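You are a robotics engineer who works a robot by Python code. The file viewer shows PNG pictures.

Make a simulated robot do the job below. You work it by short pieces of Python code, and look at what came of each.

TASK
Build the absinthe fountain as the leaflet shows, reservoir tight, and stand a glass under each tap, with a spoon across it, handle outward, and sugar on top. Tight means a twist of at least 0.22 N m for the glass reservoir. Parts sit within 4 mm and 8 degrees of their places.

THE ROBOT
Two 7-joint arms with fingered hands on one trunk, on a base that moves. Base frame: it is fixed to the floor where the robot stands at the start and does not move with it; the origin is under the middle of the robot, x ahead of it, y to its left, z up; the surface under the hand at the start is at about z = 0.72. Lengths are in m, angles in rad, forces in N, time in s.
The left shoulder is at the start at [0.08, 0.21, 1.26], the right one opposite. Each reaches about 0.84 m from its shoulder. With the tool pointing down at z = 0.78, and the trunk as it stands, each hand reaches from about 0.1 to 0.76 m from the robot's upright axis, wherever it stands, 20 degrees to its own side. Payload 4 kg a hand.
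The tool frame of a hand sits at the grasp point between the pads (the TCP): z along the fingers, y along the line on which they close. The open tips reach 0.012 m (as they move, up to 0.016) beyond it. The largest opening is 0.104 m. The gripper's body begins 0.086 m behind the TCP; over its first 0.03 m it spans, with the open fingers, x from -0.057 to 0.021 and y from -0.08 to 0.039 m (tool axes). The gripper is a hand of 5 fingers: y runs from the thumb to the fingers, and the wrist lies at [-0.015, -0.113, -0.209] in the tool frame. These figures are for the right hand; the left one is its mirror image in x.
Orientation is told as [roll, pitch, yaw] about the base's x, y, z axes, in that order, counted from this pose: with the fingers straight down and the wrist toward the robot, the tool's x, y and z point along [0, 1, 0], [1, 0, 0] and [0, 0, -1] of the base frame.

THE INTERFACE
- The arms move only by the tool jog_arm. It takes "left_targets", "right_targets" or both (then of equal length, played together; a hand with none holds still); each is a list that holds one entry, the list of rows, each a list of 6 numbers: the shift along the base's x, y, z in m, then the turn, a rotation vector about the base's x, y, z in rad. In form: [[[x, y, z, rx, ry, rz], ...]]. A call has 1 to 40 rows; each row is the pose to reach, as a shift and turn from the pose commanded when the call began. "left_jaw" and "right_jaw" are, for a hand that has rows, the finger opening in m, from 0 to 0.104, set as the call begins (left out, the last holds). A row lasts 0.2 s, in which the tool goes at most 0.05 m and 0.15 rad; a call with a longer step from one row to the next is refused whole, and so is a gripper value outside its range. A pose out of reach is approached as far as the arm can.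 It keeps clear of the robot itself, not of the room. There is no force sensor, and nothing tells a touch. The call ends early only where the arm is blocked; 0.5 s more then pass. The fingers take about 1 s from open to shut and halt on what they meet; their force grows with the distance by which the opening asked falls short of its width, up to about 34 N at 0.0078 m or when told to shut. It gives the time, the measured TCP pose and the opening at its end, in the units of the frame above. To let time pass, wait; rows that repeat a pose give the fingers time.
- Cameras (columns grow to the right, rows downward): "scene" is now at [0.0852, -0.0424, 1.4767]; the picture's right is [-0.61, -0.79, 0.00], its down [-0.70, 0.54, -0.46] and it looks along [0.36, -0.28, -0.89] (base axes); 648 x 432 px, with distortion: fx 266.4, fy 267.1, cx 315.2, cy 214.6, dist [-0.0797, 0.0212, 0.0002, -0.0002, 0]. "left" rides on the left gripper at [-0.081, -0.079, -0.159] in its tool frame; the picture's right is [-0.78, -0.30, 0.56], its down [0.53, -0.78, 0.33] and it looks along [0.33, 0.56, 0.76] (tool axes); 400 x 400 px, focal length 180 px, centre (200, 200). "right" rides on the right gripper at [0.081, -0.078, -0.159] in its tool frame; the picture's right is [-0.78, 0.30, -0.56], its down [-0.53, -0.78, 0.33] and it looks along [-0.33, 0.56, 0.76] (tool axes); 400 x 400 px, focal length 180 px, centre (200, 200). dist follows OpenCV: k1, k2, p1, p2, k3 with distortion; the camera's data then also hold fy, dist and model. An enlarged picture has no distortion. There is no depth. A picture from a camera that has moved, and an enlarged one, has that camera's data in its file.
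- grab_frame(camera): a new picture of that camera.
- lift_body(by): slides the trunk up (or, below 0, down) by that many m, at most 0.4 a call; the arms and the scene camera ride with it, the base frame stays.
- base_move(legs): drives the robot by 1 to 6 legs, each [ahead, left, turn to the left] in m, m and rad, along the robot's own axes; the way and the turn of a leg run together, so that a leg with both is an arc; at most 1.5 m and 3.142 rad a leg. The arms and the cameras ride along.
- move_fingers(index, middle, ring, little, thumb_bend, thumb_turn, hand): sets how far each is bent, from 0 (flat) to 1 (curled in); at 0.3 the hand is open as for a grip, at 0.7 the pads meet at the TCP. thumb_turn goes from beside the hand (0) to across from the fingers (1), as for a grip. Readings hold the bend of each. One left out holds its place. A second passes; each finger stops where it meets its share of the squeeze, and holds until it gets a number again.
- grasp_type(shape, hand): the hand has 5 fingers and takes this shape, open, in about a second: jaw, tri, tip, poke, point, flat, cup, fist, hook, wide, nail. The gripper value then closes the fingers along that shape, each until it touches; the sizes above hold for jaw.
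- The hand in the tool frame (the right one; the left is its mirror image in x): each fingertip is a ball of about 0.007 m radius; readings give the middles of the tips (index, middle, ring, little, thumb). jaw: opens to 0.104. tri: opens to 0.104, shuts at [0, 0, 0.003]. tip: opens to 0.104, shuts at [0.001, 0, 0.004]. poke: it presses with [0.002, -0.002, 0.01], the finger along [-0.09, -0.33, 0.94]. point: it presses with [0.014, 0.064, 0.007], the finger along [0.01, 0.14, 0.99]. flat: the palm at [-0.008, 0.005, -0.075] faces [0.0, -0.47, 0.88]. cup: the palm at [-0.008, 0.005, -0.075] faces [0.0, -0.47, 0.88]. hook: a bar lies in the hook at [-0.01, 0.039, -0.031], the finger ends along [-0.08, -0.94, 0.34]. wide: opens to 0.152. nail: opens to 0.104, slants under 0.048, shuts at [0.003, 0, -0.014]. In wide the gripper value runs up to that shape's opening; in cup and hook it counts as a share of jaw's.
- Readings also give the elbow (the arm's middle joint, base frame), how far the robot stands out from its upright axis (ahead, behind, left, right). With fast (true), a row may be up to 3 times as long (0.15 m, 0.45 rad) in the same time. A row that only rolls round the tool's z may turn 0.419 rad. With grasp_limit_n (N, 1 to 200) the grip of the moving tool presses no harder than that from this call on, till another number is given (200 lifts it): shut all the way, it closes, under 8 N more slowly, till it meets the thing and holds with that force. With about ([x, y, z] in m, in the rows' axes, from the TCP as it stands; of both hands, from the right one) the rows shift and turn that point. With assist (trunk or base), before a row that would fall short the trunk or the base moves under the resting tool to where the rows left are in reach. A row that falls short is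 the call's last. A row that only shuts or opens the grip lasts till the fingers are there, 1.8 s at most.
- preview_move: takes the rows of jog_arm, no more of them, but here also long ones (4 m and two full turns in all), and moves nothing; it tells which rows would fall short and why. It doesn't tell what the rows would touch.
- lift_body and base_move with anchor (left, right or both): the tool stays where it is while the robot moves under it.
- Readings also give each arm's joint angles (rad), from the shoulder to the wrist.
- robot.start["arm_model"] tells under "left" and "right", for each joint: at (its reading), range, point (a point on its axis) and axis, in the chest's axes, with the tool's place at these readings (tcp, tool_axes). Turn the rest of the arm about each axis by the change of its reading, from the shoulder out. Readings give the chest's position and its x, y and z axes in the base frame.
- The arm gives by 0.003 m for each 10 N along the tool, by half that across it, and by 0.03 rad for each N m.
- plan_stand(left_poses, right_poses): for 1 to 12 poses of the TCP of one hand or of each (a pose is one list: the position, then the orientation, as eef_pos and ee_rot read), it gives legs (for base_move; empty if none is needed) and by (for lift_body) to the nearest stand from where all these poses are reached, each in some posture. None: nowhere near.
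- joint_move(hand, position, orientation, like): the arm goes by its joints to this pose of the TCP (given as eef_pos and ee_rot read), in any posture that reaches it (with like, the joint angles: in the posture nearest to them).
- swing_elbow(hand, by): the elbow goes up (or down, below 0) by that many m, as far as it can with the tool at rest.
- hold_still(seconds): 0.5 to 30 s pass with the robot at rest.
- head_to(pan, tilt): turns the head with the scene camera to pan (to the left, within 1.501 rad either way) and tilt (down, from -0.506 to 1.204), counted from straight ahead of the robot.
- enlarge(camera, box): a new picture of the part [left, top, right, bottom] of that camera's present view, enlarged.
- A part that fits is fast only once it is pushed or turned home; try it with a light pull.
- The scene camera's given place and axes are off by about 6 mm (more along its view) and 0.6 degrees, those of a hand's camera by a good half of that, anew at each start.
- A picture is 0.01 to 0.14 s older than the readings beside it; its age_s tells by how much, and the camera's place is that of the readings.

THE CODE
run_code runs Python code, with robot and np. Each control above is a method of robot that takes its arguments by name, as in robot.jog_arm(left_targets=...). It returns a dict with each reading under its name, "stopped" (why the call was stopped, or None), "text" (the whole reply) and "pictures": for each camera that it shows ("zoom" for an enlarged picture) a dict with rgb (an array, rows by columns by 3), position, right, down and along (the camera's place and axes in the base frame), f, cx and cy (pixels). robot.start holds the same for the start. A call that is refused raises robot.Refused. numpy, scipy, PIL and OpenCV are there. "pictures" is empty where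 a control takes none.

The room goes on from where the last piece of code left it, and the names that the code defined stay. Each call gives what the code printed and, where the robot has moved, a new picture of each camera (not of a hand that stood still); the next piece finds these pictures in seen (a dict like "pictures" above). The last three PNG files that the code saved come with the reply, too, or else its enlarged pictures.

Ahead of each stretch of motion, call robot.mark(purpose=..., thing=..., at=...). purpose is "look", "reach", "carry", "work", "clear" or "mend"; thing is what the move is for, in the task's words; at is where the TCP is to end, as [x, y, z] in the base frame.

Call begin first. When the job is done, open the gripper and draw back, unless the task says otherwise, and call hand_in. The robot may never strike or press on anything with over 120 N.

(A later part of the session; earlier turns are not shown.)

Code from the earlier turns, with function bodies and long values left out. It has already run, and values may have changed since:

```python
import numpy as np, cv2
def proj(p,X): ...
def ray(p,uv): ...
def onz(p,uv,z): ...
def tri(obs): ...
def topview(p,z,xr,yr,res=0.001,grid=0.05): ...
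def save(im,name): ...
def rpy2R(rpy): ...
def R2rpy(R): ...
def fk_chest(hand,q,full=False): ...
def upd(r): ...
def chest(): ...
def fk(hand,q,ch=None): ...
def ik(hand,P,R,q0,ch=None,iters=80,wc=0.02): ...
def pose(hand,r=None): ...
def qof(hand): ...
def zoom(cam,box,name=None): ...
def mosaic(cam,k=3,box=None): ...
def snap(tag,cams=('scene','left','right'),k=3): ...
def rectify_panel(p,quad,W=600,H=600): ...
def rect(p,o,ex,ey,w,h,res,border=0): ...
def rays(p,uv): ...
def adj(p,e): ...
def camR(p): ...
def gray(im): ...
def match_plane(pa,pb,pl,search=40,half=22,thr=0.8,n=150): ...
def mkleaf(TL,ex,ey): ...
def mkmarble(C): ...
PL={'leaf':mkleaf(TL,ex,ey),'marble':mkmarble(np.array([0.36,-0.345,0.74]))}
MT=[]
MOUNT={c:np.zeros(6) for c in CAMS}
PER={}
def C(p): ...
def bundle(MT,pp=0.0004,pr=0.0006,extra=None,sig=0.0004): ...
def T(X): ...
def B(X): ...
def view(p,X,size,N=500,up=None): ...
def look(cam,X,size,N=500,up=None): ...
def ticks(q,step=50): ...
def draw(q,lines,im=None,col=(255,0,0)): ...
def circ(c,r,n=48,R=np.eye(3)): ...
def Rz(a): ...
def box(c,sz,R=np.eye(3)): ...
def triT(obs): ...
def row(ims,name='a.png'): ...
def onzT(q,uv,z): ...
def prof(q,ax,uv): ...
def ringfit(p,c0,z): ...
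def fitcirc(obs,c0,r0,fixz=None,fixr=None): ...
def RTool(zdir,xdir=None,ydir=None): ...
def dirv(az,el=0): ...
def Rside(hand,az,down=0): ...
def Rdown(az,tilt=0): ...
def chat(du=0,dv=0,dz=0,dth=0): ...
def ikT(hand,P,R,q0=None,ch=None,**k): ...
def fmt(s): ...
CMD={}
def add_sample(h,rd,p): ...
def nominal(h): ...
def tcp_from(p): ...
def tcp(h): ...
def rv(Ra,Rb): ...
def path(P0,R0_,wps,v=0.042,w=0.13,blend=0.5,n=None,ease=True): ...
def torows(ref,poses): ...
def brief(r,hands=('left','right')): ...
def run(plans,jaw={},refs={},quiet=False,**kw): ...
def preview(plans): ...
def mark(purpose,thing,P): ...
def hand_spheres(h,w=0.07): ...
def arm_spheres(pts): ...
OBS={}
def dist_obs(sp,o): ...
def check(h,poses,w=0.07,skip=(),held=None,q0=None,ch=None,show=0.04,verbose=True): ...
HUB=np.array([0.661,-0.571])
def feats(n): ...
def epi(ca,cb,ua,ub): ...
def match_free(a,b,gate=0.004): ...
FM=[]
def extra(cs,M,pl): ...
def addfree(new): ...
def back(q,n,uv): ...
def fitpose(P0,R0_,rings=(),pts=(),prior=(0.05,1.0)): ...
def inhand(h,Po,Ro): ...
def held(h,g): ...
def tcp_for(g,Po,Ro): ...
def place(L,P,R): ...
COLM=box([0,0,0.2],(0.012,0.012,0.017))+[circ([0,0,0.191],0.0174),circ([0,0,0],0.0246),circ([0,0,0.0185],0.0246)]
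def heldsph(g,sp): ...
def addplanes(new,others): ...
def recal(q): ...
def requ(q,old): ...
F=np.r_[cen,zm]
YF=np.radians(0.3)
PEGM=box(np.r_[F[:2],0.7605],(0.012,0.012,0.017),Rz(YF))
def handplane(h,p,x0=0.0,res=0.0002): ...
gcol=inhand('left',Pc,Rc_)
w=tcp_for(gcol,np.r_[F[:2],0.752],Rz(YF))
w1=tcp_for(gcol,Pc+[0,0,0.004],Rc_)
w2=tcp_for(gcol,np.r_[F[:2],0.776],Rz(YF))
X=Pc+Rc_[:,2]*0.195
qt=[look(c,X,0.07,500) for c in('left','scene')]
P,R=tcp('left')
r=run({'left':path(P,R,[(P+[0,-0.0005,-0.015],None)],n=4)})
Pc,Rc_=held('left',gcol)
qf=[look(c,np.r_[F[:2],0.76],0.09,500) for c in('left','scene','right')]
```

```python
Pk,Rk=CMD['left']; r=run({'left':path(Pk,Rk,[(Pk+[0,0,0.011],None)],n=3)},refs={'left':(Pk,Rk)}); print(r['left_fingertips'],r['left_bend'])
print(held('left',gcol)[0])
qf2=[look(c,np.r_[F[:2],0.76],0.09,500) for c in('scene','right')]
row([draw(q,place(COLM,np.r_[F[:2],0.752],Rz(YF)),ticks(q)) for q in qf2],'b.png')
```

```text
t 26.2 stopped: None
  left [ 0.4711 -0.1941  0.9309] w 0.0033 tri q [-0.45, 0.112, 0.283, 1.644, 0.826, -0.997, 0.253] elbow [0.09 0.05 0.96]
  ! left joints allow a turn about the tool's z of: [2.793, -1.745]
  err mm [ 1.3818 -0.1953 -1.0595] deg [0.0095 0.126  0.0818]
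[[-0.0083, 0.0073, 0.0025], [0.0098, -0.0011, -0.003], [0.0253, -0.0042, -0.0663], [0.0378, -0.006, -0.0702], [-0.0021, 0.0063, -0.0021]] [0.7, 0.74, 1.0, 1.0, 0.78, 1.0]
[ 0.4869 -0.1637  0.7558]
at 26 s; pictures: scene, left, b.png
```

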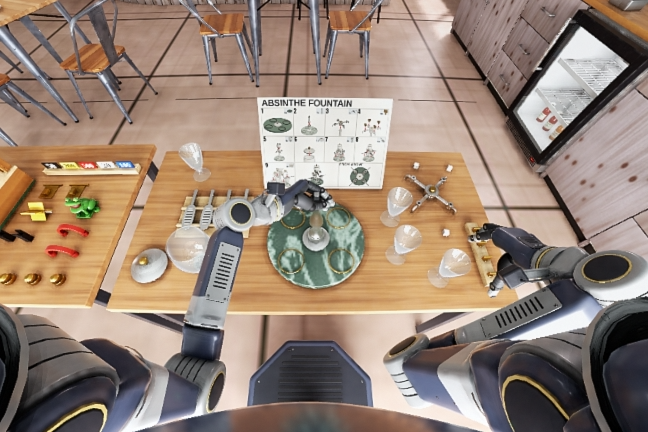

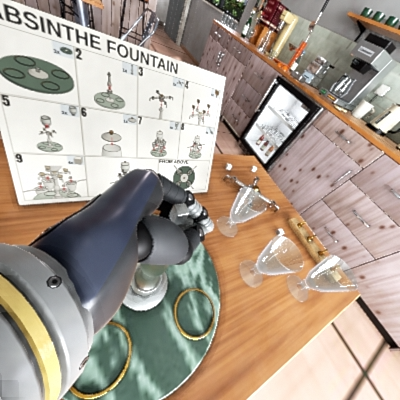

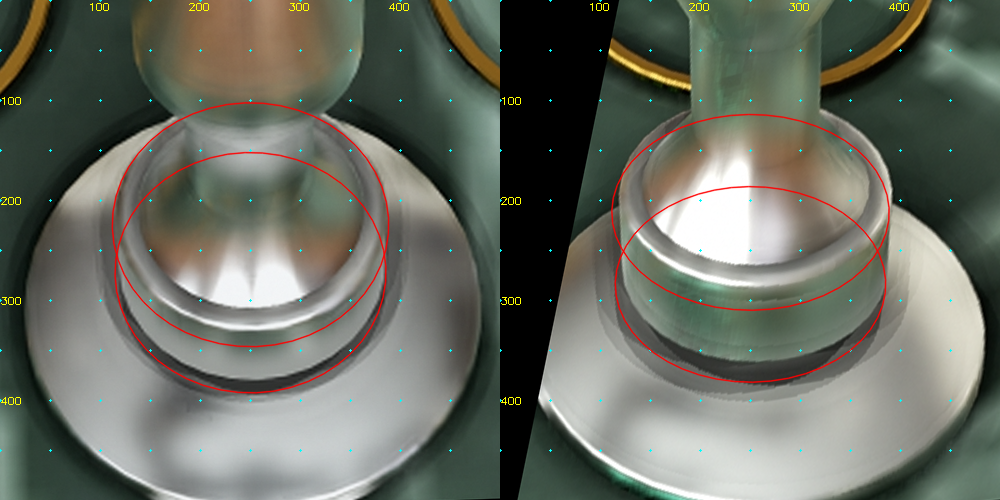

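```python
Pk,Rk=CMD['left']; r=run({'left':path(Pk,Rk,[(Pk+[-0.001,-0.001,-0.017],None)],n=5)},refs={'left':(Pk,Rk)}); print(r['left_fingertips'],r['left_bend'])
print(held('left',gcol)[0])
qf3=[look(c,np.r_[F[:2],0.76],0.09,500) for c in('scene','right')]
row([draw(q,place(COLM,np.r_[F[:2],0.752],Rz(YF)),ticks(q)) for q in qf3]+[qf[2]['rgb'],qf3[1]['rgb']],'b.png')
```

```text
t 27.3 stopped: None
  left [ 0.472  -0.1941  0.9218] w 0.0031 tri q [-0.45, 0.101, 0.279, 1.618, 0.848, -0.96, 0.211] elbow [0.09 0.05 0.96]
  ! left joints allow a turn about the tool's z of: [2.793, -2.967]
  err mm [ 0.5506 -1.5954  8.1382] deg [ 0.0083 -0.7371 -0.0556]
[[-0.0083, 0.0073, 0.0025], [0.0098, -0.0011, -0.003], [0.0253, -0.0042, -0.0663], [0.0378, -0.006, -0.0702], [-0.0021, 0.0063, -0.0021]] [0.7, 0.74, 1.0, 1.0, 0.78, 1.0]
[ 0.4878 -0.1661  0.7482]
at 27 s; pictures: scene, left, b.png
```

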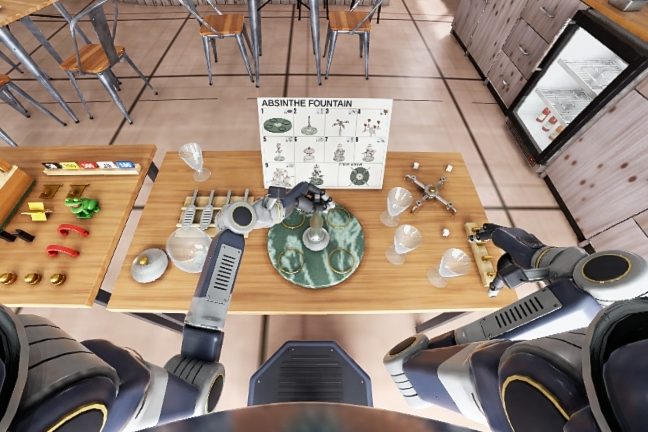

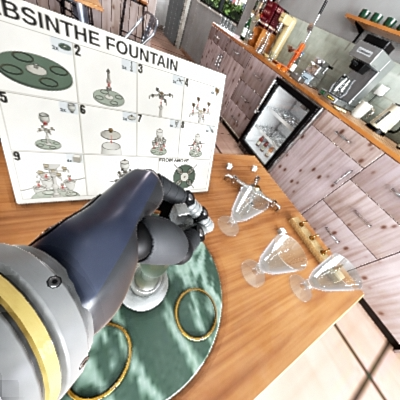

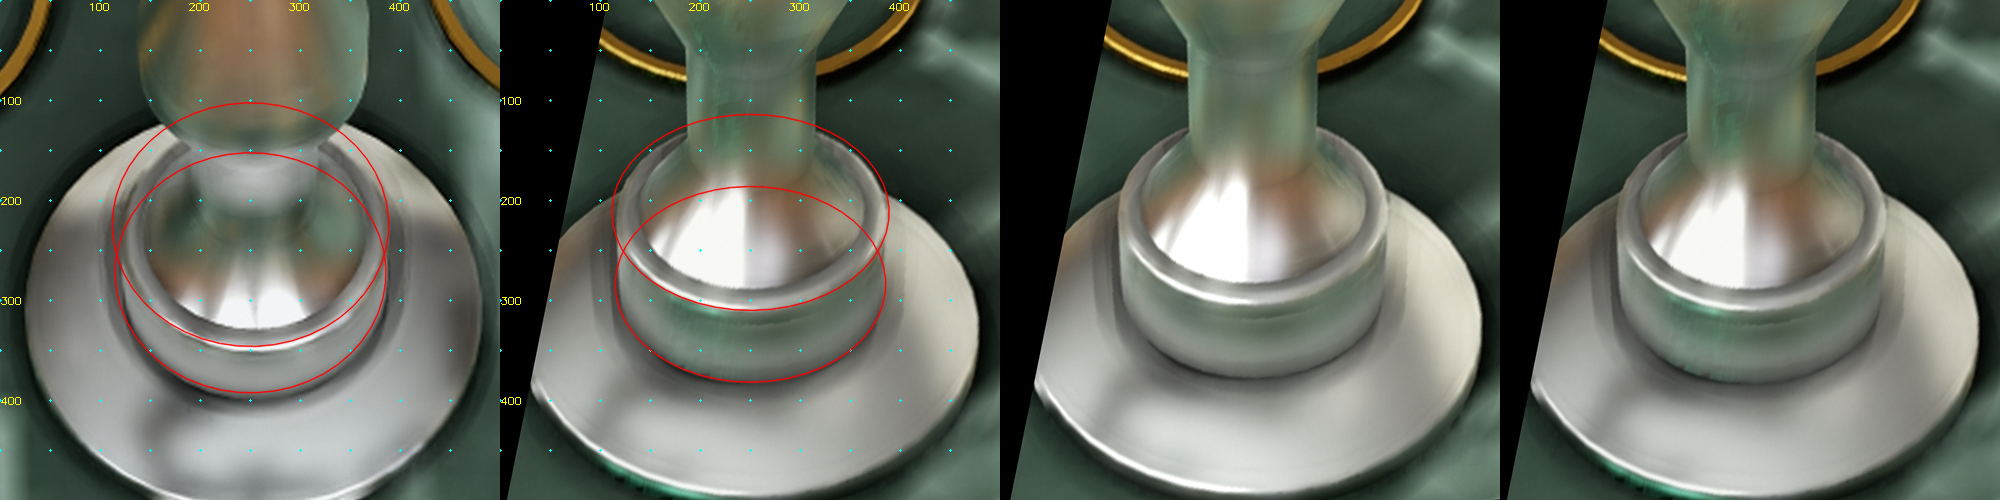

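```python
Pk,Rk=CMD['left']; r=run({'left':path(Pk,Rk,[(Pk+[0,0.001,0.016],None)],n=4)},refs={'left':(Pk,Rk)})
print(held('left',gcol)[0])
qf2=[look(c,np.r_[F[:2],0.76],0.09,500) for c in('scene','right')]
row([draw(q,place(COLM,np.r_[F[:2],0.752],Rz(YF)),ticks(q)) for q in qf2],'b.png')
```

```text
t 28.6 stopped: None
  left [ 0.4703 -0.1924  0.9314] w 0.0031 tri q [-0.447, 0.105, 0.279, 1.648, 0.829, -0.993, 0.248] elbow [0.09 0.05 0.96]
  ! left joints allow a turn about the tool's z of: [2.793, -1.745]
  err mm [0.0256 0.3341 0.1774] deg [0.0392 0.0492 0.0108]
[ 0.4848 -0.1631  0.7561]
at 29 s; pictures: scene, left, b.png
```

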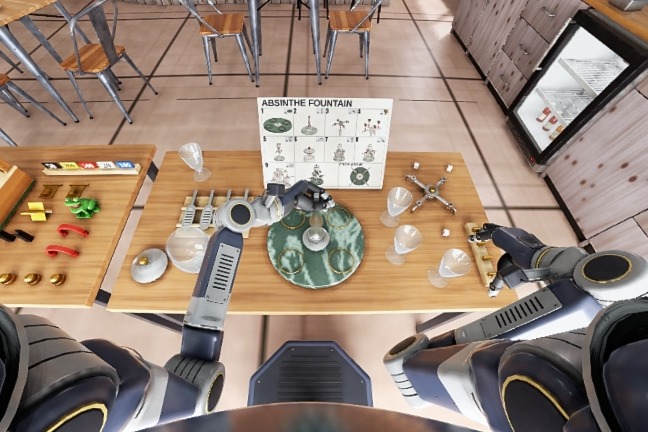

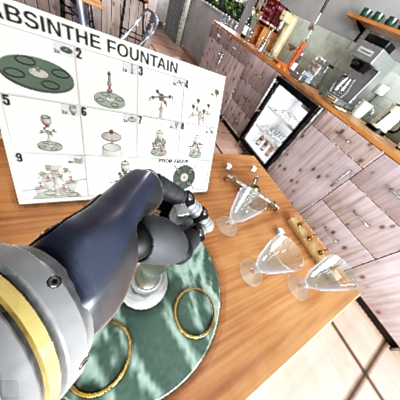

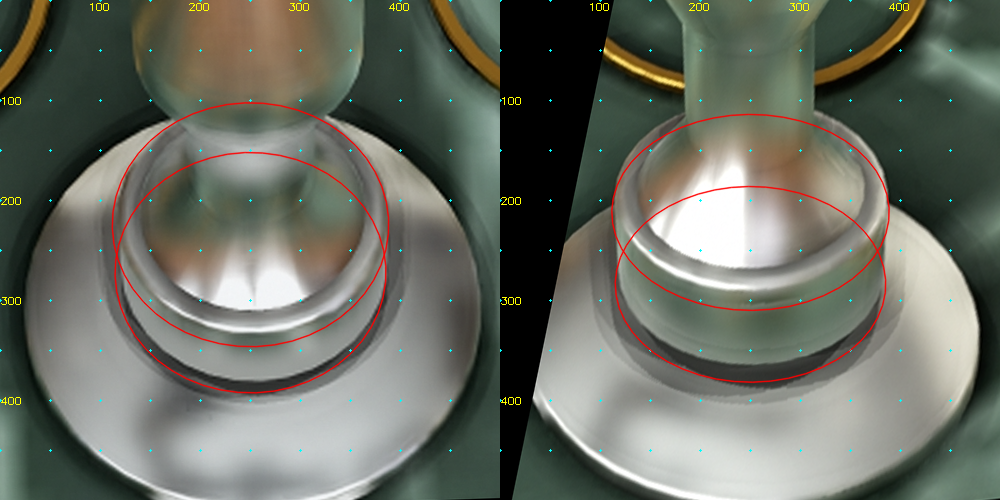

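```python
hubX=np.r_[HUB,0.745]
qh=[look('scene',hubX,0.24,700),look('right',hubX,0.24,700)]; row([ticks(q) for q in qh],'a.png')
qh2=[look('scene',hubX,0.08,600),look('right',hubX,0.08,600),view(C('s1_left'),hubX,0.08,600)]; row([ticks(q) for q in qh2],'b.png')
for az in(0,90,-90):
    print(az,'pick',fmt(ikT('right',np.r_[HUB,0.7535],Rdown(az-3))))
    print(az,'  -0.08',fmt(ikT('right',np.r_[HUB,0.7535],Rdown(az-3),ch=chat(dz=-0.08))))
    print(az,'place',fmt(ikT('right',np.r_[F[:2],0.977],Rdown(az))))
```

```text
0 pick q=[ 0.4   1.02  0.82  0.09 -0.28 -0.54 -0.8 ] ep=0.000 er=0.00 marg=0.06 elbow=[ 0.31 -0.44  1.09] wrist=[ 0.55 -0.58  0.96]
0   -0.08 q=[ 0.2   0.96  0.84  0.59 -0.22 -0.89 -0.78] ep=0.000 er=0.00 marg=0.56 elbow=[ 0.32 -0.39  1.  ] wrist=[ 0.55 -0.58  0.96]
0 place q=[-1.06  0.57  0.68  1.76 -0.55 -1.55  0.17] ep=0.000 er=0.00 marg=0.46 elbow=[ 0.14 -0.22  1.  ] wrist=[ 0.37 -0.18  1.19]
90 pick q=[ 0.48  1.11  0.45  0.05  0.15 -1.23 -2.22] ep=0.077 er=0.27 marg=0.02 elbow=[ 0.31 -0.47  1.11] wrist=[ 0.56 -0.62  1.01]
90   -0.08 q=[ 0.49  1.23  0.41  0.05  0.17 -1.38 -2.15] ep=0.059 er=0.22 marg=0.02 elbow=[ 0.33 -0.48  1.06] wrist=[ 0.58 -0.63  0.99]
90 place q=[ 0.17  0.78 -0.57  1.39  1.01 -1.69 -0.93] ep=0.000 er=0.00 marg=0.32 elbow=[ 0.27 -0.4   1.03] wrist=[ 0.5  -0.28  1.19]
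-90 pick q=[ 0.16  1.06  0.64  0.05 -1.35 -1.01  1.77] ep=0.034 er=0.10 marg=0.02 elbow=[ 0.33 -0.39  1.1 ] wrist=[ 0.6  -0.45  0.98]
-90   -0.08 q=[ 0.15  1.19  0.67  0.05 -1.34 -1.17  1.68] ep=0.013 er=0.04 marg=0.02 elbow=[ 0.35 -0.39  1.05] wrist=[ 0.63 -0.46  0.97]
-90 place q=[-1.18  1.29  1.37  1.03 -1.87 -1.69  1.7 ] ep=0.000 er=0.00 marg=0.32 elbow=[ 0.17 -0.09  1.17] wrist=[ 0.47 -0.05  1.19]
at 29 s; pictures: a.png, b.png
```

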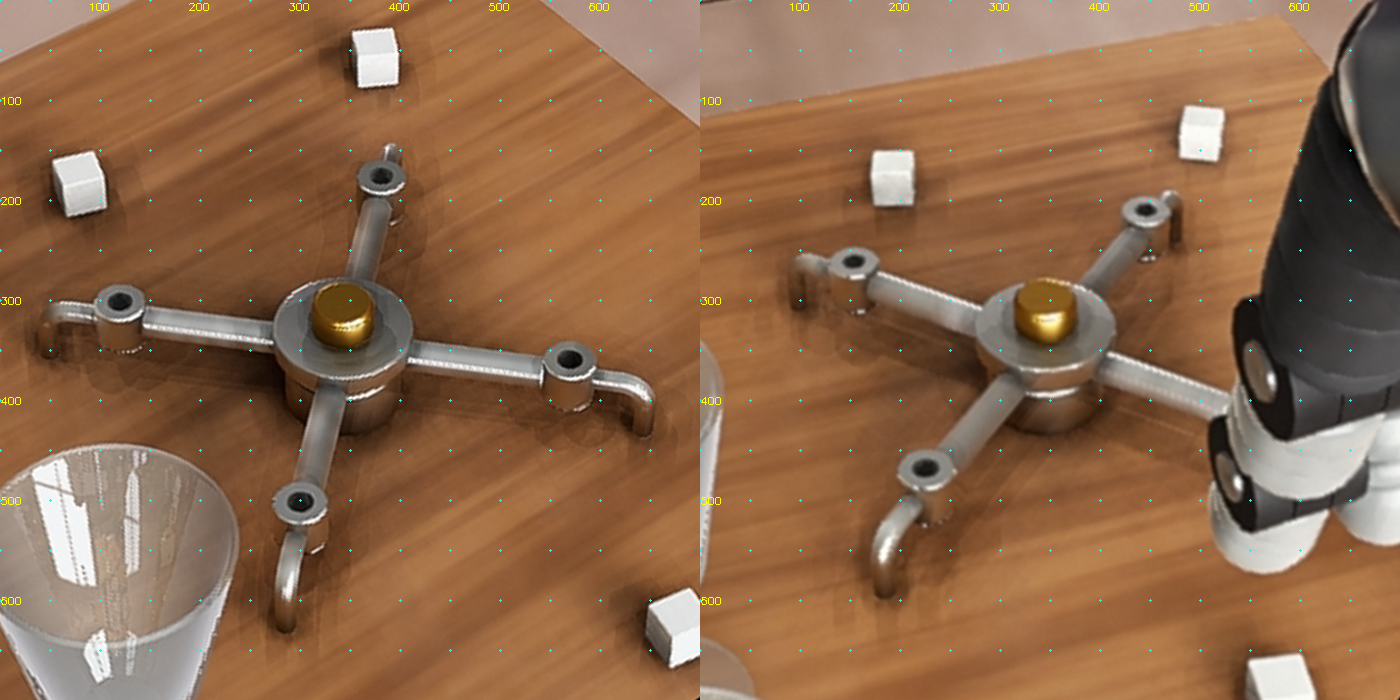

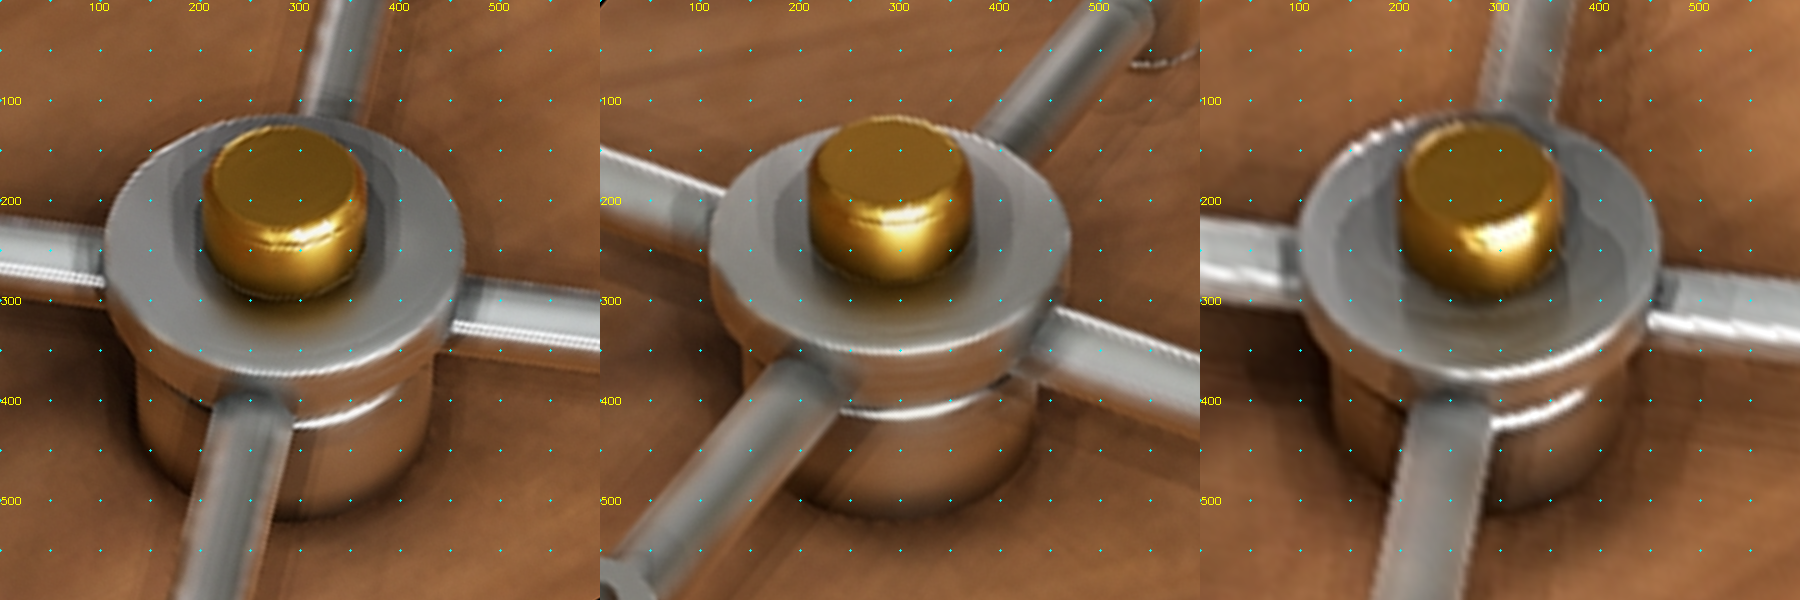

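```python
st,e=triT([(qh2[0],(285,176)),(qh2[1],(290,161)),(qh2[2],(279,176))]); print('stud',st,e)
ht,e=triT([(qh2[0],(285,246)),(qh2[1],(290,237)),(qh2[2],(279,246))]); print('top',ht,e)
SK=[]
for a_,b_ in [((119,300),(154,261)),((381,176),(446,210)),((300,501),(226,468))]:
    s,e=triT([(qh[0],a_),(qh[1],b_)]); SK.append(s); print('socket',s,e,np.linalg.norm((s-ht)[:2]),np.degrees(np.arctan2(*(s-ht)[[1,0]])))
s=onzT(qh[0],(569,359),np.mean(SK,0)[2]); SK.append(s); print(s,np.linalg.norm((s-ht)[:2]),np.degrees(np.arctan2(*(s-ht)[[1,0]])))
HUB=ht[:2].copy(); HZ=ht[2]
Pk,Rk=CMD['left']; r=run({'left':path(Pk,Rk,[(Pk+[0.0005,-0.0005,-0.006],None)],n=2)},refs={'left':(Pk,Rk)},quiet=True)
mark('clear','column',[0.50,-0.01,1.02])
Pk,Rk=CMD['left']; r=run({'left':[(Pk,Rk)]},refs={'left':(Pk,Rk)},jaw={'left':0.075})
OBS['column']=('cyl',F,0.019,0.75,0.961)
P,R=tcp('left'); Rl=Rside('left',-103,20)
pL=path(P,R,[(P+[0.01,0.08,0.035],None),([0.50,-0.01,1.02],Rl)]); q=check('left',pL,w=0.075)
check('left',[(np.array([0.50,-0.01,0.95]),Rl)]*2,q0=q,ch=chat(dz=-0.07),show=0.06)
P,R=tcp('right'); Rh=Rdown(-3.0); pR=path(P,R,[(np.r_[HUB,0.89]+[-0.02,0,0],Rh)]); q=check('right',pR,w=0.07); preview({'left':pL,'right':pR})
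check('right',path(np.r_[HUB,0.82]+[-0.02,0,0],Rh,[(np.r_[HUB,0.753],Rh)]),q0=q,ch=chat(dz=-0.07),skip=('hub',),show=0.06)
```

```text
stud [ 0.6646 -0.5708  0.7659] [0.3499 0.0633 0.3392]
top [ 0.6643 -0.5706  0.7531] [0.3694 0.2366 0.3906]
socket [ 0.723  -0.5179  0.7516] [0.1491 0.1491] 0.07891002895533054 41.934332691564485
socket [ 0.7172 -0.6276  0.7525] [0.0017 0.0017] 0.07771926696062643 -47.13503606070396
socket [ 0.6121 -0.5136  0.7516] [0.0374 0.0374] 0.07738106313233438 132.50293799986696
[ 0.6076 -0.6236  0.7519] 0.07761042153693458 -136.9275585468382
t 31.1 stopped: None
  left [ 0.4718 -0.1934  0.9257] w 0.0752 tri q [-0.449, 0.103, 0.278, 1.632, 0.834, -0.977, 0.236] elbow [0.08 0.05 0.96]
  ! left joints allow a turn about the tool's z of: [2.793, -1.745]
  err mm [-1.5937  0.1455  0.1458] deg [ 0.1487 -0.0853  0.0812]
left 7 rows; ik err 0.000 max dq 0.17 marg 0.36 | end q=[ 0.3   0.42  0.15  1.43  1.24 -1.64  0.05] ep=0.000 er=0.00 marg=0.37 elbow=[0.18 0.09 0.98] wrist=[0.43 0.21 1.08]
   near: ['column/hand 6mm r1 s0']
left 2 rows; ik err 0.000 max dq 0.12 marg 0.40 | end q=[ 0.46  0.41 -0.08  1.43  1.32 -1.58  0.07] ep=0.000 er=0.00 marg=0.43 elbow=[0.17 0.11 0.91] wrist=[0.43 0.21 1.01]
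   near: ['res/arm 41mm r0 s4']
right 11 rows; ik err 0.000 max dq 0.21 marg 0.05 | end q=[ 0.23  0.88  0.52  0.86 -0.02 -1.12 -0.64] ep=0.000 er=0.00 marg=0.82 elbow=[ 0.29 -0.4   1.05] wrist=[ 0.53 -0.58  1.1 ]
   near: []
11 rows: every row is in reach
left fingertips at the last pose, as now bent (base frame): [[0.481, -0.251, 1.027], [0.485, -0.246, 1.011], [0.482, -0.167, 1.015], [0.487, -0.158, 1.007], [0.413, -0.193, 1.018]]
right fingertips at the last pose, as now bent (base frame): [[0.4, -0.807, 0.888], [0.393, -0.823, 0.887], [0.385, -0.838, 0.891], [0.376, -0.85, 0.91], [0.294, -0.758, 0.889]]
right 3 rows; ik err 0.000 max dq 0.17 marg 0.49 | end q=[ 0.3   0.93  0.52  0.52 -0.02 -0.85 -0.68] ep=0.000 er=0.00 marg=0.49 elbow=[ 0.3  -0.42  1.  ] wrist=[ 0.55 -0.58  0.96]
   near: ['table/hand 21mm r2 s0', 'g2/hand 48mm r2 s28']
at 31 s; pictures: scene, left
```

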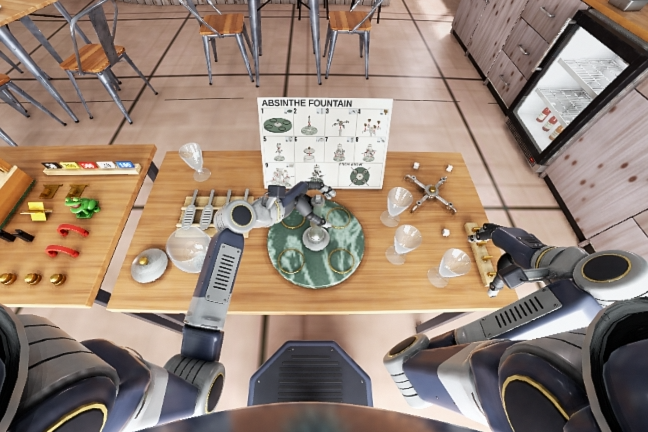

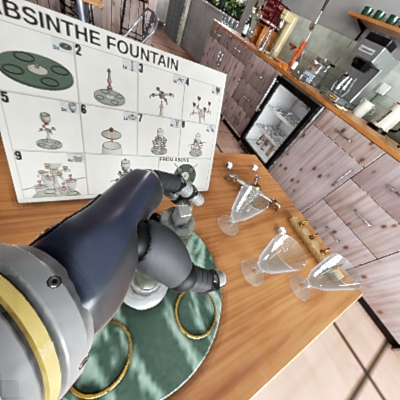

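```python
mark('reach','tap hub',np.r_[HUB,0.753])
r=upd(robot.grasp_type(shape='tri',hand='right'))
P,R=tcp('left'); pL=path(P,R,[(P+[0.018,0.08,0.04],None),([0.50,-0.01,1.02],Rl)],n=11); check('left',pL,w=0.075)
P,R=tcp('right'); Rh=Rdown(-2.4); pR=path(P,R,[(np.r_[HUB,0.885]+[-0.01,0,0],Rh)],n=11)
r=run({'left':pL,'right':pR},jaw={'right':0.068})
r=upd(robot.lift_body(by=-0.07)); brief(r); print(r['chest position'],r['right_fingertips'])
```

```text
left 11 rows; ik err 0.000 max dq 0.13 marg 0.39 | end q=[ 0.4   0.41  0.    1.43  1.29 -1.6   0.06] ep=0.000 er=0.00 marg=0.41 elbow=[0.17 0.1  0.98] wrist=[0.43 0.21 1.08]
   near: ['column/hand 5mm r0 s2']
t 35.4 stopped: None
  left [ 0.5017 -0.0116  1.0206] w 0.0753 tri q [0.014, 0.459, 0.552, 1.438, 1.091, -1.763, 0.0] elbow [0.2  0.05 0.98]
  right [ 0.6515 -0.5695  0.8852] w 0.0697 tri q [0.148, 0.941, 0.773, 0.829, -0.176, -1.096, -0.749] elbow [ 0.31 -0.38  1.07]
  ! left joints allow a turn about the tool's z of: [1.222, -2.618]
  ! right joints allow a turn about the tool's z of: [1.571, -0.698]
  err mm [ 3.2218 -0.2865  2.1074] deg [-0.085  -0.0302 -0.3613]
  err mm [-0.1623  1.1528  0.0984] deg [0.1165 0.1455 0.0977]
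t 36.8 stopped: None
  left [ 0.5004 -0.0109  0.9506] w 0.0753 tri q [0.009, 0.459, 0.557, 1.442, 1.089, -1.766, 0.0] elbow [0.2  0.05 0.92]
  right [ 0.6519 -0.5708  0.8168] w 0.0697 tri q [0.145, 0.946, 0.787, 0.829, -0.187, -1.098, -0.756] elbow [ 0.31 -0.38  1.  ]
[-0.0594, -0.1357, 1.1896] [[0.0089, 0.0409, 0.0042], [-0.0088, 0.0411, 0.0037], [-0.0253, -0.0076, -0.0547], [-0.0366, -0.0084, -0.0608], [-0.0005, -0.0423, 0.0037]]
at 37 s; pictures: scene, right, left
```

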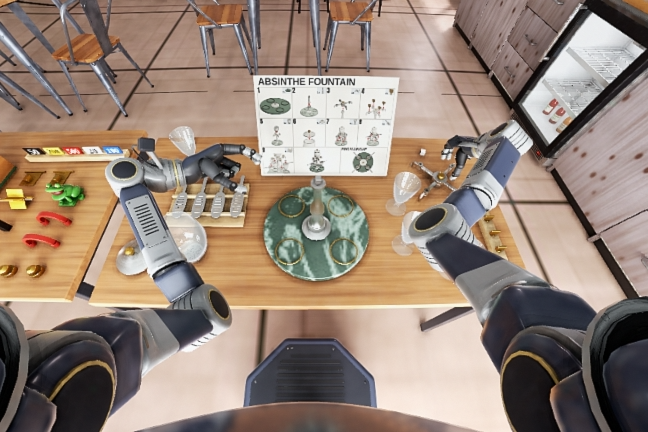

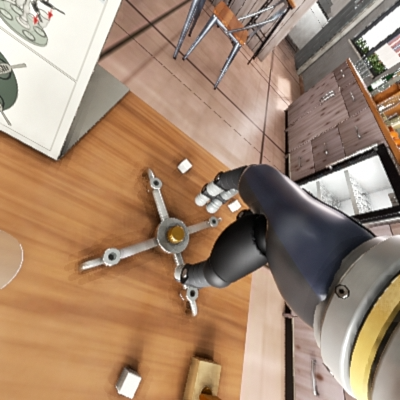

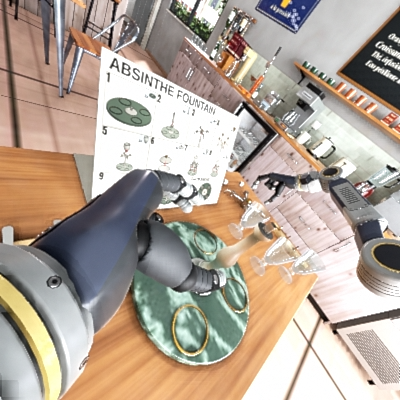

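```python
snap('s4')
def addplanes(new,others,keys=('leaf',)):
    for b in others:
        for k in keys:
            m=match_plane(C(new),C(b),PL[k],search=15,thr=0.75)
            if m: MT.append((new,b,k,m[0],m[1])); print(b,k,len(m[0]),end='; ')
for n in('s4_scene','s4_left','s4_right'): addplanes(n,['s1_left','s1_right','s2_scene'])
addplanes('s4_scene',['s4_left'],('leaf','marble'))
import io,contextlib
with contextlib.redirect_stdout(io.StringIO()): addfree(['s4_right','s4_left','s4_scene'])
print([(a,b,len(ua)) for a,b,ua,ub in FM if b=='s4_right'])
M,Pp,pl,rms=bundle(MT,pp=0.0002,pr=0.0003,extra=extra); MOUNT.update(M); PER.update(Pp)
hubX=np.r_[HUB,0.745]
HUBM=[circ([0,0,0.0345],0.0238),circ([0,0,0.0465],0.0105),circ([0,0,0],0.020)]+[circ(0.078*dirv(a)+[0,0,0.0325],0.004) for a in(45,135,225,315)]
Ph=np.r_[HUB,0.7195]; Rhub=Rz(np.radians(-2.4))
qh=[look(c,hubX,0.2,700) for c in('right','scene')]; row([draw(q,place(HUBM,Ph,Rhub),ticks(q)) for q in qh],'a.png')
qc=[look(c,np.r_[F[:2],0.95],0.06,500) for c in('left','scene')]; row([draw(q,place(COLM,np.r_[F[:2],0.752],Rz(YF)),ticks(q)) for q in qc],'b.png')
```

```text
s1_left leaf 123; s1_right leaf 103; s2_scene leaf 150; s1_left leaf 118; s1_right leaf 73; s2_scene leaf 112; s4_left leaf 102; s4_left marble 44; [('s0_scene', 's4_right', 33), ('s0_right', 's4_right', 23), ('s1_scene', 's4_right', 70), ('s1_right', 's4_right', 235), ('s2_scene', 's4_right', 69), ('s3_left', 's4_right', 46), ('s4_scene', 's4_right', 65), ('s4_left', 's4_right', 26)]
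cost 1215.2700149803866 median rms mm 0.21052267408322484 max 0.876462151413498
scene [ 2.0619  0.4179  5.0421 -9.0135 11.6762 -8.49  ] sd [0.3 0.3 0.4 0.3 0.3 0.3]
left [-0.8817 -2.4146 -1.8114  2.2021  7.4677 -7.0441] sd [0.2 0.3 0.2 0.3 0.2 0.3]
right [-1.3848  1.2239  0.9989  9.4631  7.8899 -2.0532] sd [0.3 0.3 0.3 0.3 0.3 0.3]
per-picture max [0.9495 1.1302 0.4622 0.6105 1.7121 0.9807]
{'leaf': (array([ 0.7888, -0.3583, -0.4993]), np.float64(0.23429741507798038)), 'marble': (array([0., 0., 1.]), np.float64(0.7363965589314415)), 'table': (array([0., 0., 1.]), np.float64(0.72))} [0.0005 0.0006 0.0005 0.0004 0.02  ]
at 37 s; pictures: a.png, b.png
```

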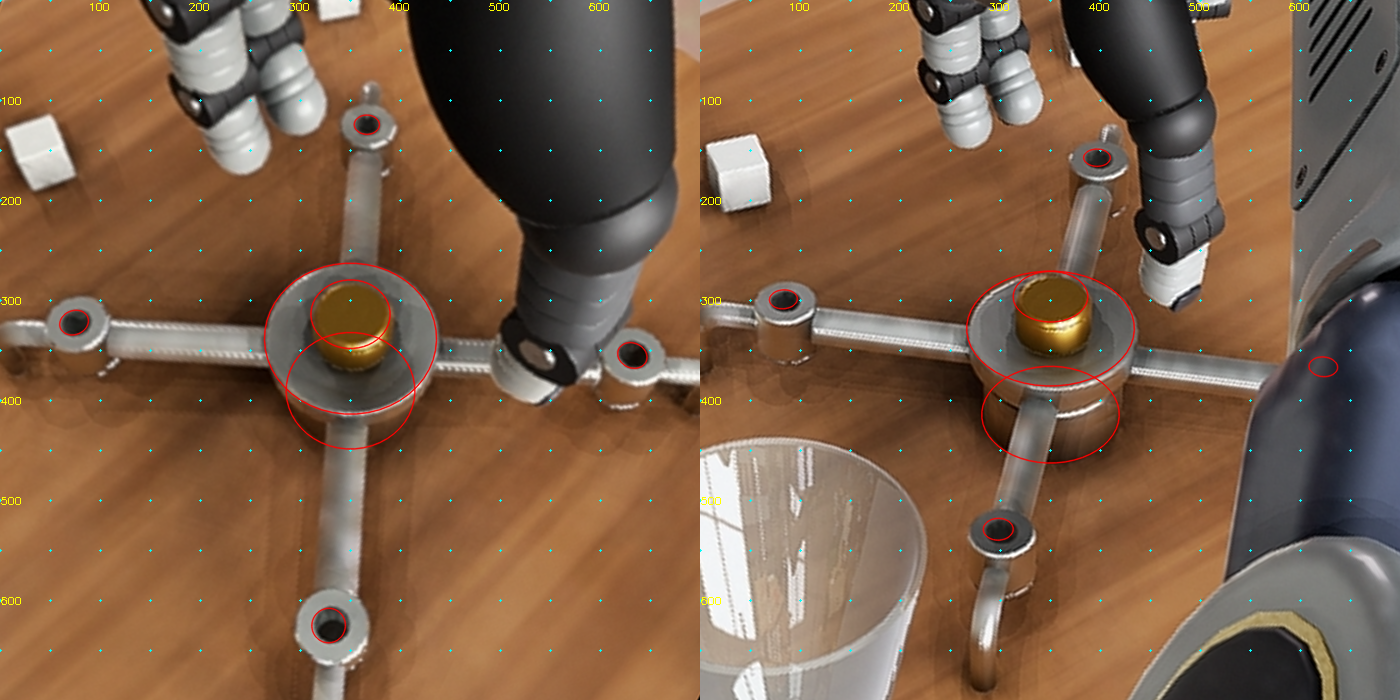

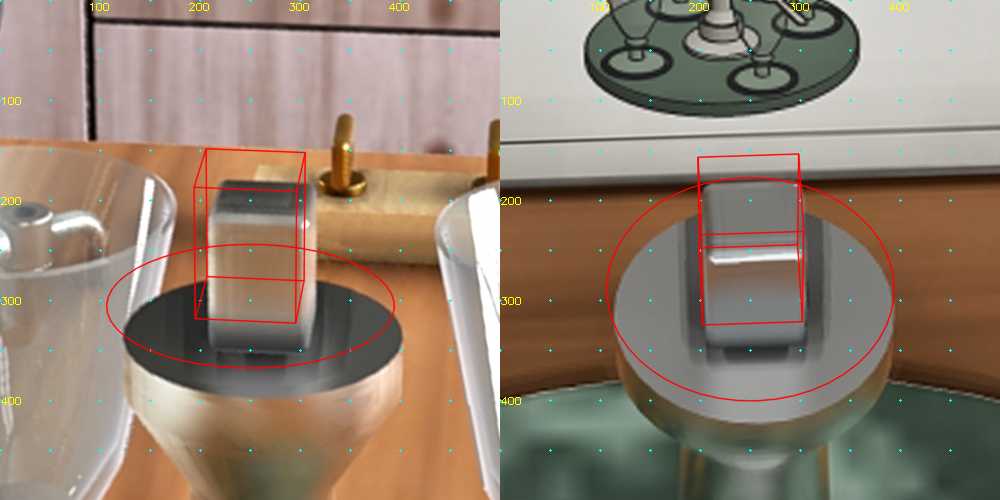

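```python
print({k:np.round(v*1e3,1) for k,v in PER.items()})
CT,e=triT([(qc[0],(263,337)),(qc[1],(254,313))]); print('column shoulder',CT,e, triT([(qc[0],(263,200)),(qc[1],(255,222))]))
P,R=tcp('right'); G=np.r_[HUB,0.7525]
r=run({'right':path(P,R,[(G+[0,0,0.03],Rh),(G,Rh)],v=0.025)})
P,R=tcp('right'); L=[circ(P+R@np.array(t),0.007) for t in np.array(r['right_fingertips'])[[0,1,4]]]
qh=[look(c,hubX,0.12,600) for c in('right','scene')]; row([draw(q,L,ticks(q)) for q in qh],'a.png')
```

```text
{'s0_left': array([-0.2, -0.3,  0.1,  0.6,  0.4,  0.3]), 's0_right': array([ 0.2,  0.1,  0.3,  0.1,  1.7, -0.6]), 's0_scene': array([ 0.3,  0.3, -0.3, -0. ,  0.1,  0. ]), 's1_left': array([ 0.1,  0. , -0. , -0.1,  0.1, -0.5]), 's1_right': array([-0.2,  0.9, -0.2,  0.4, -0.2, -0.9]), 's1_scene': array([ 0. , -0.1, -0.1, -0. , -0.1, -0. ]), 's2_scene': array([-0.2, -0.1, -0. ,  0. ,  0. , -0. ]), 's3_left': array([-0.3,  1. ,  0. , -0. ,  1.4, -1. ]), 's4_left': array([ 0.9, -1.1, -0.1, -0.4, -0.2,  0.6]), 's4_scene': array([-0.1, -0. ,  0.5,  0. , -0. ,  0. ])}
column shoulder [ 0.4846 -0.1655  0.9386] [0.4843 0.4843] (array([ 0.4844, -0.1657,  0.9565]), array([0.208, 0.208]))
t 38.1 stopped: None
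  right [ 0.6627 -0.5685  0.7503] w 0.0697 tri q [0.22, 0.939, 0.778, 0.571, -0.164, -0.869, -0.782] elbow [ 0.31 -0.4   1.  ]
  ! right joints allow a turn about the tool's z of: [1.222, -0.349]
  err mm [ 0.4501  1.2414 -2.2555] deg [ 0.2236 -0.1569 -0.0092]
at 38 s; pictures: scene, right, a.png
```

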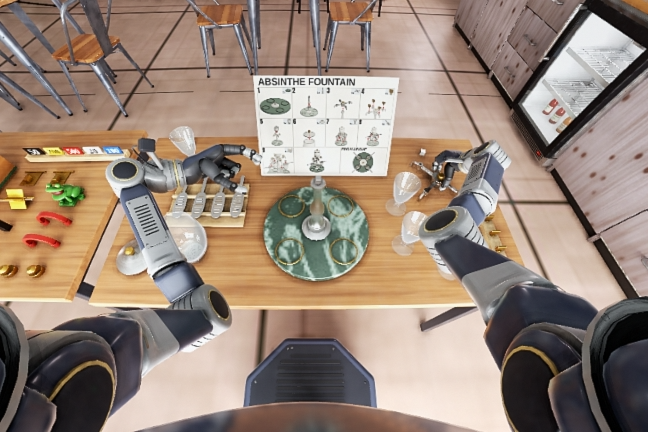

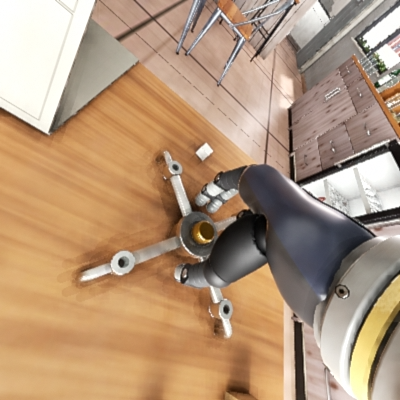

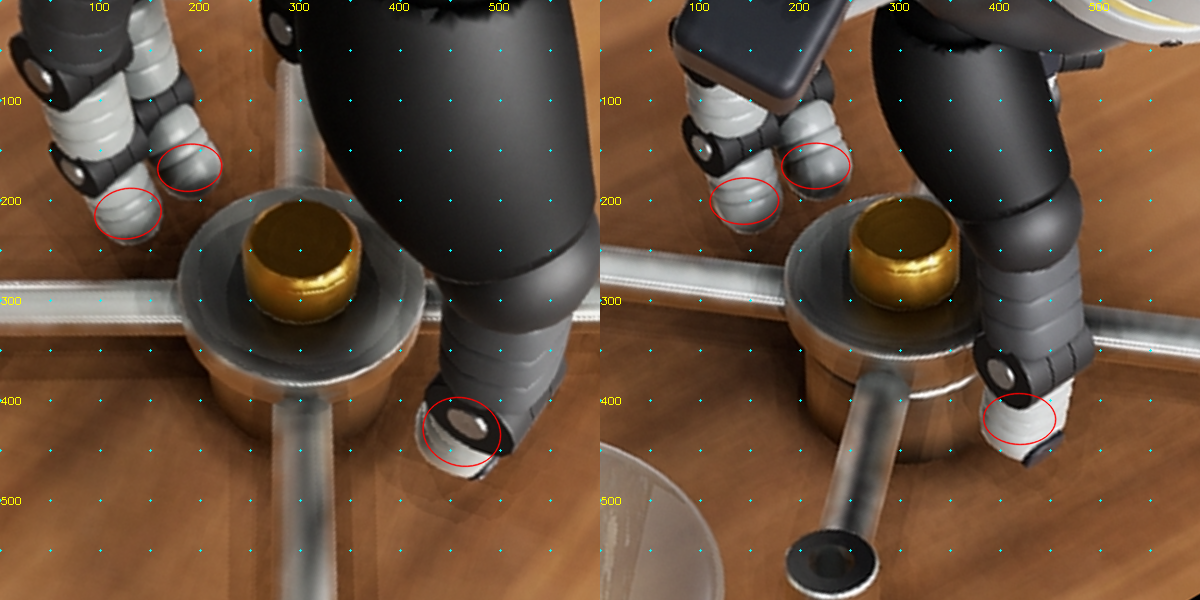

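```python
P,R=tcp('right'); G=np.r_[HUB,0.7522]
r=run({'right':[(G,Rh)]*2},jaw={'right':0.056},quiet=True)
r=run({'right':[(G,Rh)]},refs={'right':(G,Rh)},jaw={'right':0.0},grasp_limit_n=22); print(r['right_fingertips'])
ghub=inhand('right',np.r_[HUB,0.719],Rhub)
mark('carry','tap hub',np.r_[F[:2],0.972])
P,R=tcp('right'); r=run({'right':path(P,R,[(P+[-0.01,0,0.06],None)],v=0.03)}); print(r['right_fingertips'])
Po,Ro=held('right',ghub)
qh=[look(c,Po+[0,0,0.03],0.2,700) for c in('right','scene')]; row([draw(q,place(HUBM,Po,Ro),ticks(q)) for q in qh],'a.png')
```

```text
t 40.4 stopped: None
  right [ 0.6619 -0.5699  0.754 ] w 0.0375 tri q [0.218, 0.939, 0.778, 0.585, -0.161, -0.88, -0.784] elbow [ 0.31 -0.4   1.  ]
  ! right joints allow a turn about the tool's z of: [1.222, -0.349]
  err mm [-0.3167  0.3323  1.3567] deg [ 0.1483 -0.2331  0.1076]
[[0.0089, 0.0275, 0.0046], [-0.0083, 0.0259, 0.0045], [-0.0247, -0.0071, -0.0596], [-0.036, -0.0075, -0.0667], [-0.0002, -0.0277, 0.0026]]
t 41.8 stopped: None
  right [ 0.6543 -0.5718  0.8141] w 0.0354 tri q [0.152, 0.935, 0.759, 0.827, -0.168, -1.091, -0.745] elbow [ 0.31 -0.38  1.  ]
  ! right joints allow a turn about the tool's z of: [1.571, -0.698]
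  err mm [ 1.3684 -0.7195 -0.8774] deg [-0.3915  0.2626 -0.125 ]
[[0.0089, 0.0275, 0.0046], [-0.0083, 0.0259, 0.0045], [-0.0252, -0.0043, -0.0662], [-0.0377, -0.0051, -0.071], [-0.0002, -0.0277, 0.0026]]
at 42 s; pictures: scene, right, a.png
```

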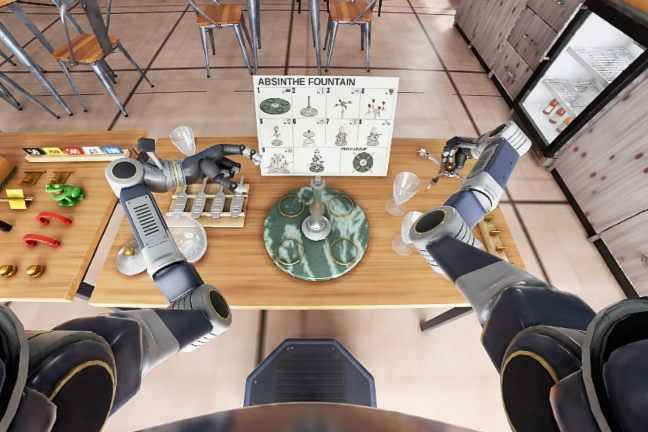

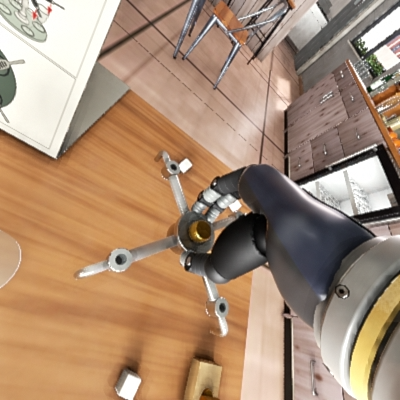

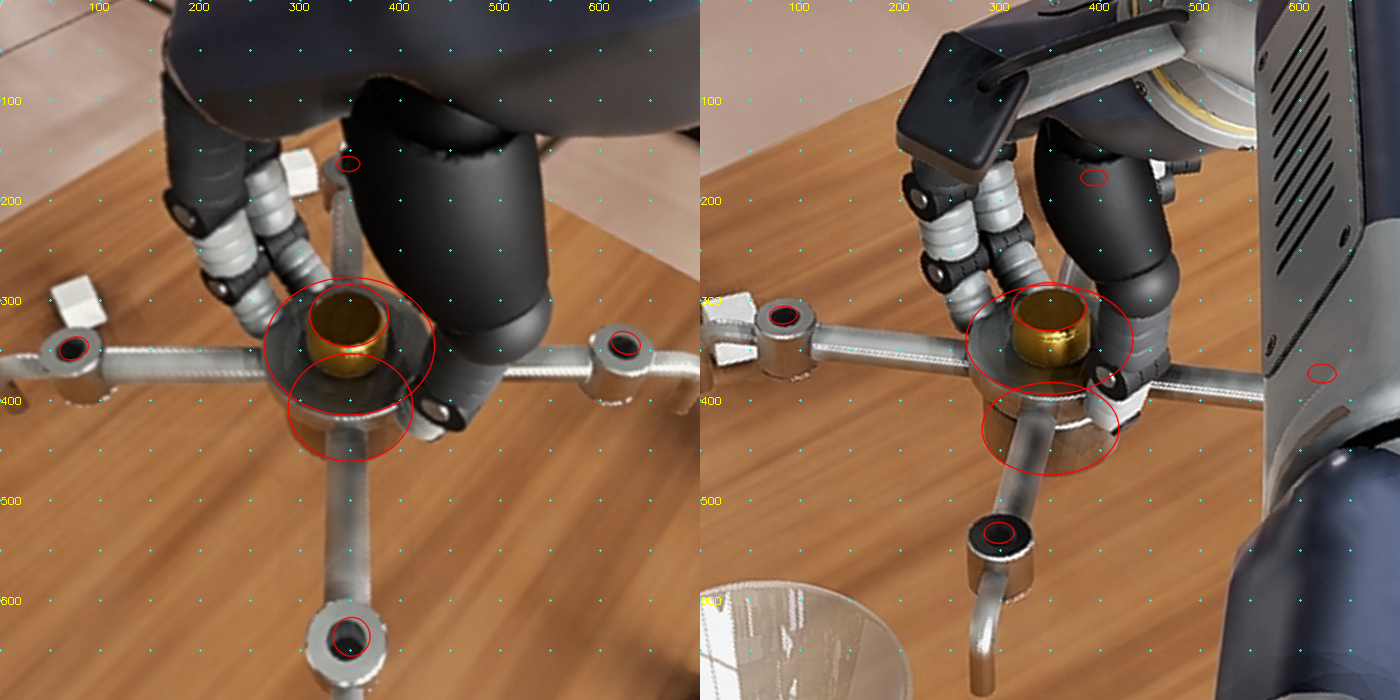

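```python
del OBS['hub']
hh=heldsph(ghub,[[0,0,0.02,0.026]]+[[*(r_*dirv(a))[:2],z_,s_] for a in(45,135,225,315) for r_,z_,s_ in[(0.05,0.025,0.008),(0.078,0.025,0.012),(0.104,0.01,0.012)]])
CZ=0.939
P,R=tcp('right'); w1=tcp_for(ghub,np.array([0.60,-0.50,0.92]),Rz(0)); w2=tcp_for(ghub,np.array([0.50,-0.25,0.995]),Rz(YF)); w3=tcp_for(ghub,np.r_[CT[:2],CZ+0.045],Rz(YF)); w4=tcp_for(ghub,np.r_[CT[:2],CZ+0.028],Rz(YF))
pR=path(P,R,[w1,w2,w3,w4],v=0.036,blend=0.4); check('right',pR,w=0.04,held=hh); preview({'right':pR})
r=run({'right':pR}); print(r['right_fingertips'])
Po,Ro=held('right',ghub); print(Po)
CM=place(COLM[:-2],np.r_[CT[:2],CZ-0.191],Rz(YF))
qh=[look('right',Po+[0,0,0.02],0.2,700),look('left',Po+[0,0,0.0],0.2,700)]; row([draw(q,place(HUBM,Po,Ro)+CM,ticks(q)) for q in qh],'a.png')
qc=[look(c,Po+[0,0,-0.005],0.08,500) for c in('right','left','scene')]; row([draw(q,place(HUBM,Po,Ro)+CM,ticks(q)) for q in qc],'b.png')
```

```text
right 18 rows; ik err 0.000 max dq 0.16 marg 0.35 | end q=[-1.4   1.31  1.27  1.81 -1.16 -1.3  -0.33] ep=0.000 er=0.00 marg=0.47 elbow=[ 0.11 -0.07  1.1 ] wrist=[ 0.37 -0.18  1.21]
   near: ['column/held 0mm r17 s0', 'g2/held 1mm r2 s6', 'column/hand 29mm r17 s0']
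18 rows: every row is in reach
right fingertips at the last pose, as now bent (base frame): [[0.397, -0.353, 0.999], [0.389, -0.369, 0.999], [0.354, -0.371, 1.069], [0.348, -0.382, 1.074], [0.343, -0.338, 1.0]]
t 46.4 stopped: None
  right [ 0.4805 -0.1645  1.0044] w 0.0355 tri q [-0.916, 0.782, 0.456, 1.827, -0.613, -1.836, 0.091] elbow [ 0.19 -0.2   0.97]
  ! right joints allow a turn about the tool's z of: [2.269, -0.873]
  err mm [-2.8703  1.7445  2.0872] deg [ 0.2267 -0.0715 -0.0656]
[[0.0077, 0.0281, 0.0038], [-0.0083, 0.0259, 0.0045], [-0.0252, -0.0043, -0.0662], [-0.0377, -0.0051, -0.071], [-0.0002, -0.0277, 0.0026]]
[ 0.4817 -0.1637  0.9691]
at 46 s; pictures: scene, right, a.png, b.png
```

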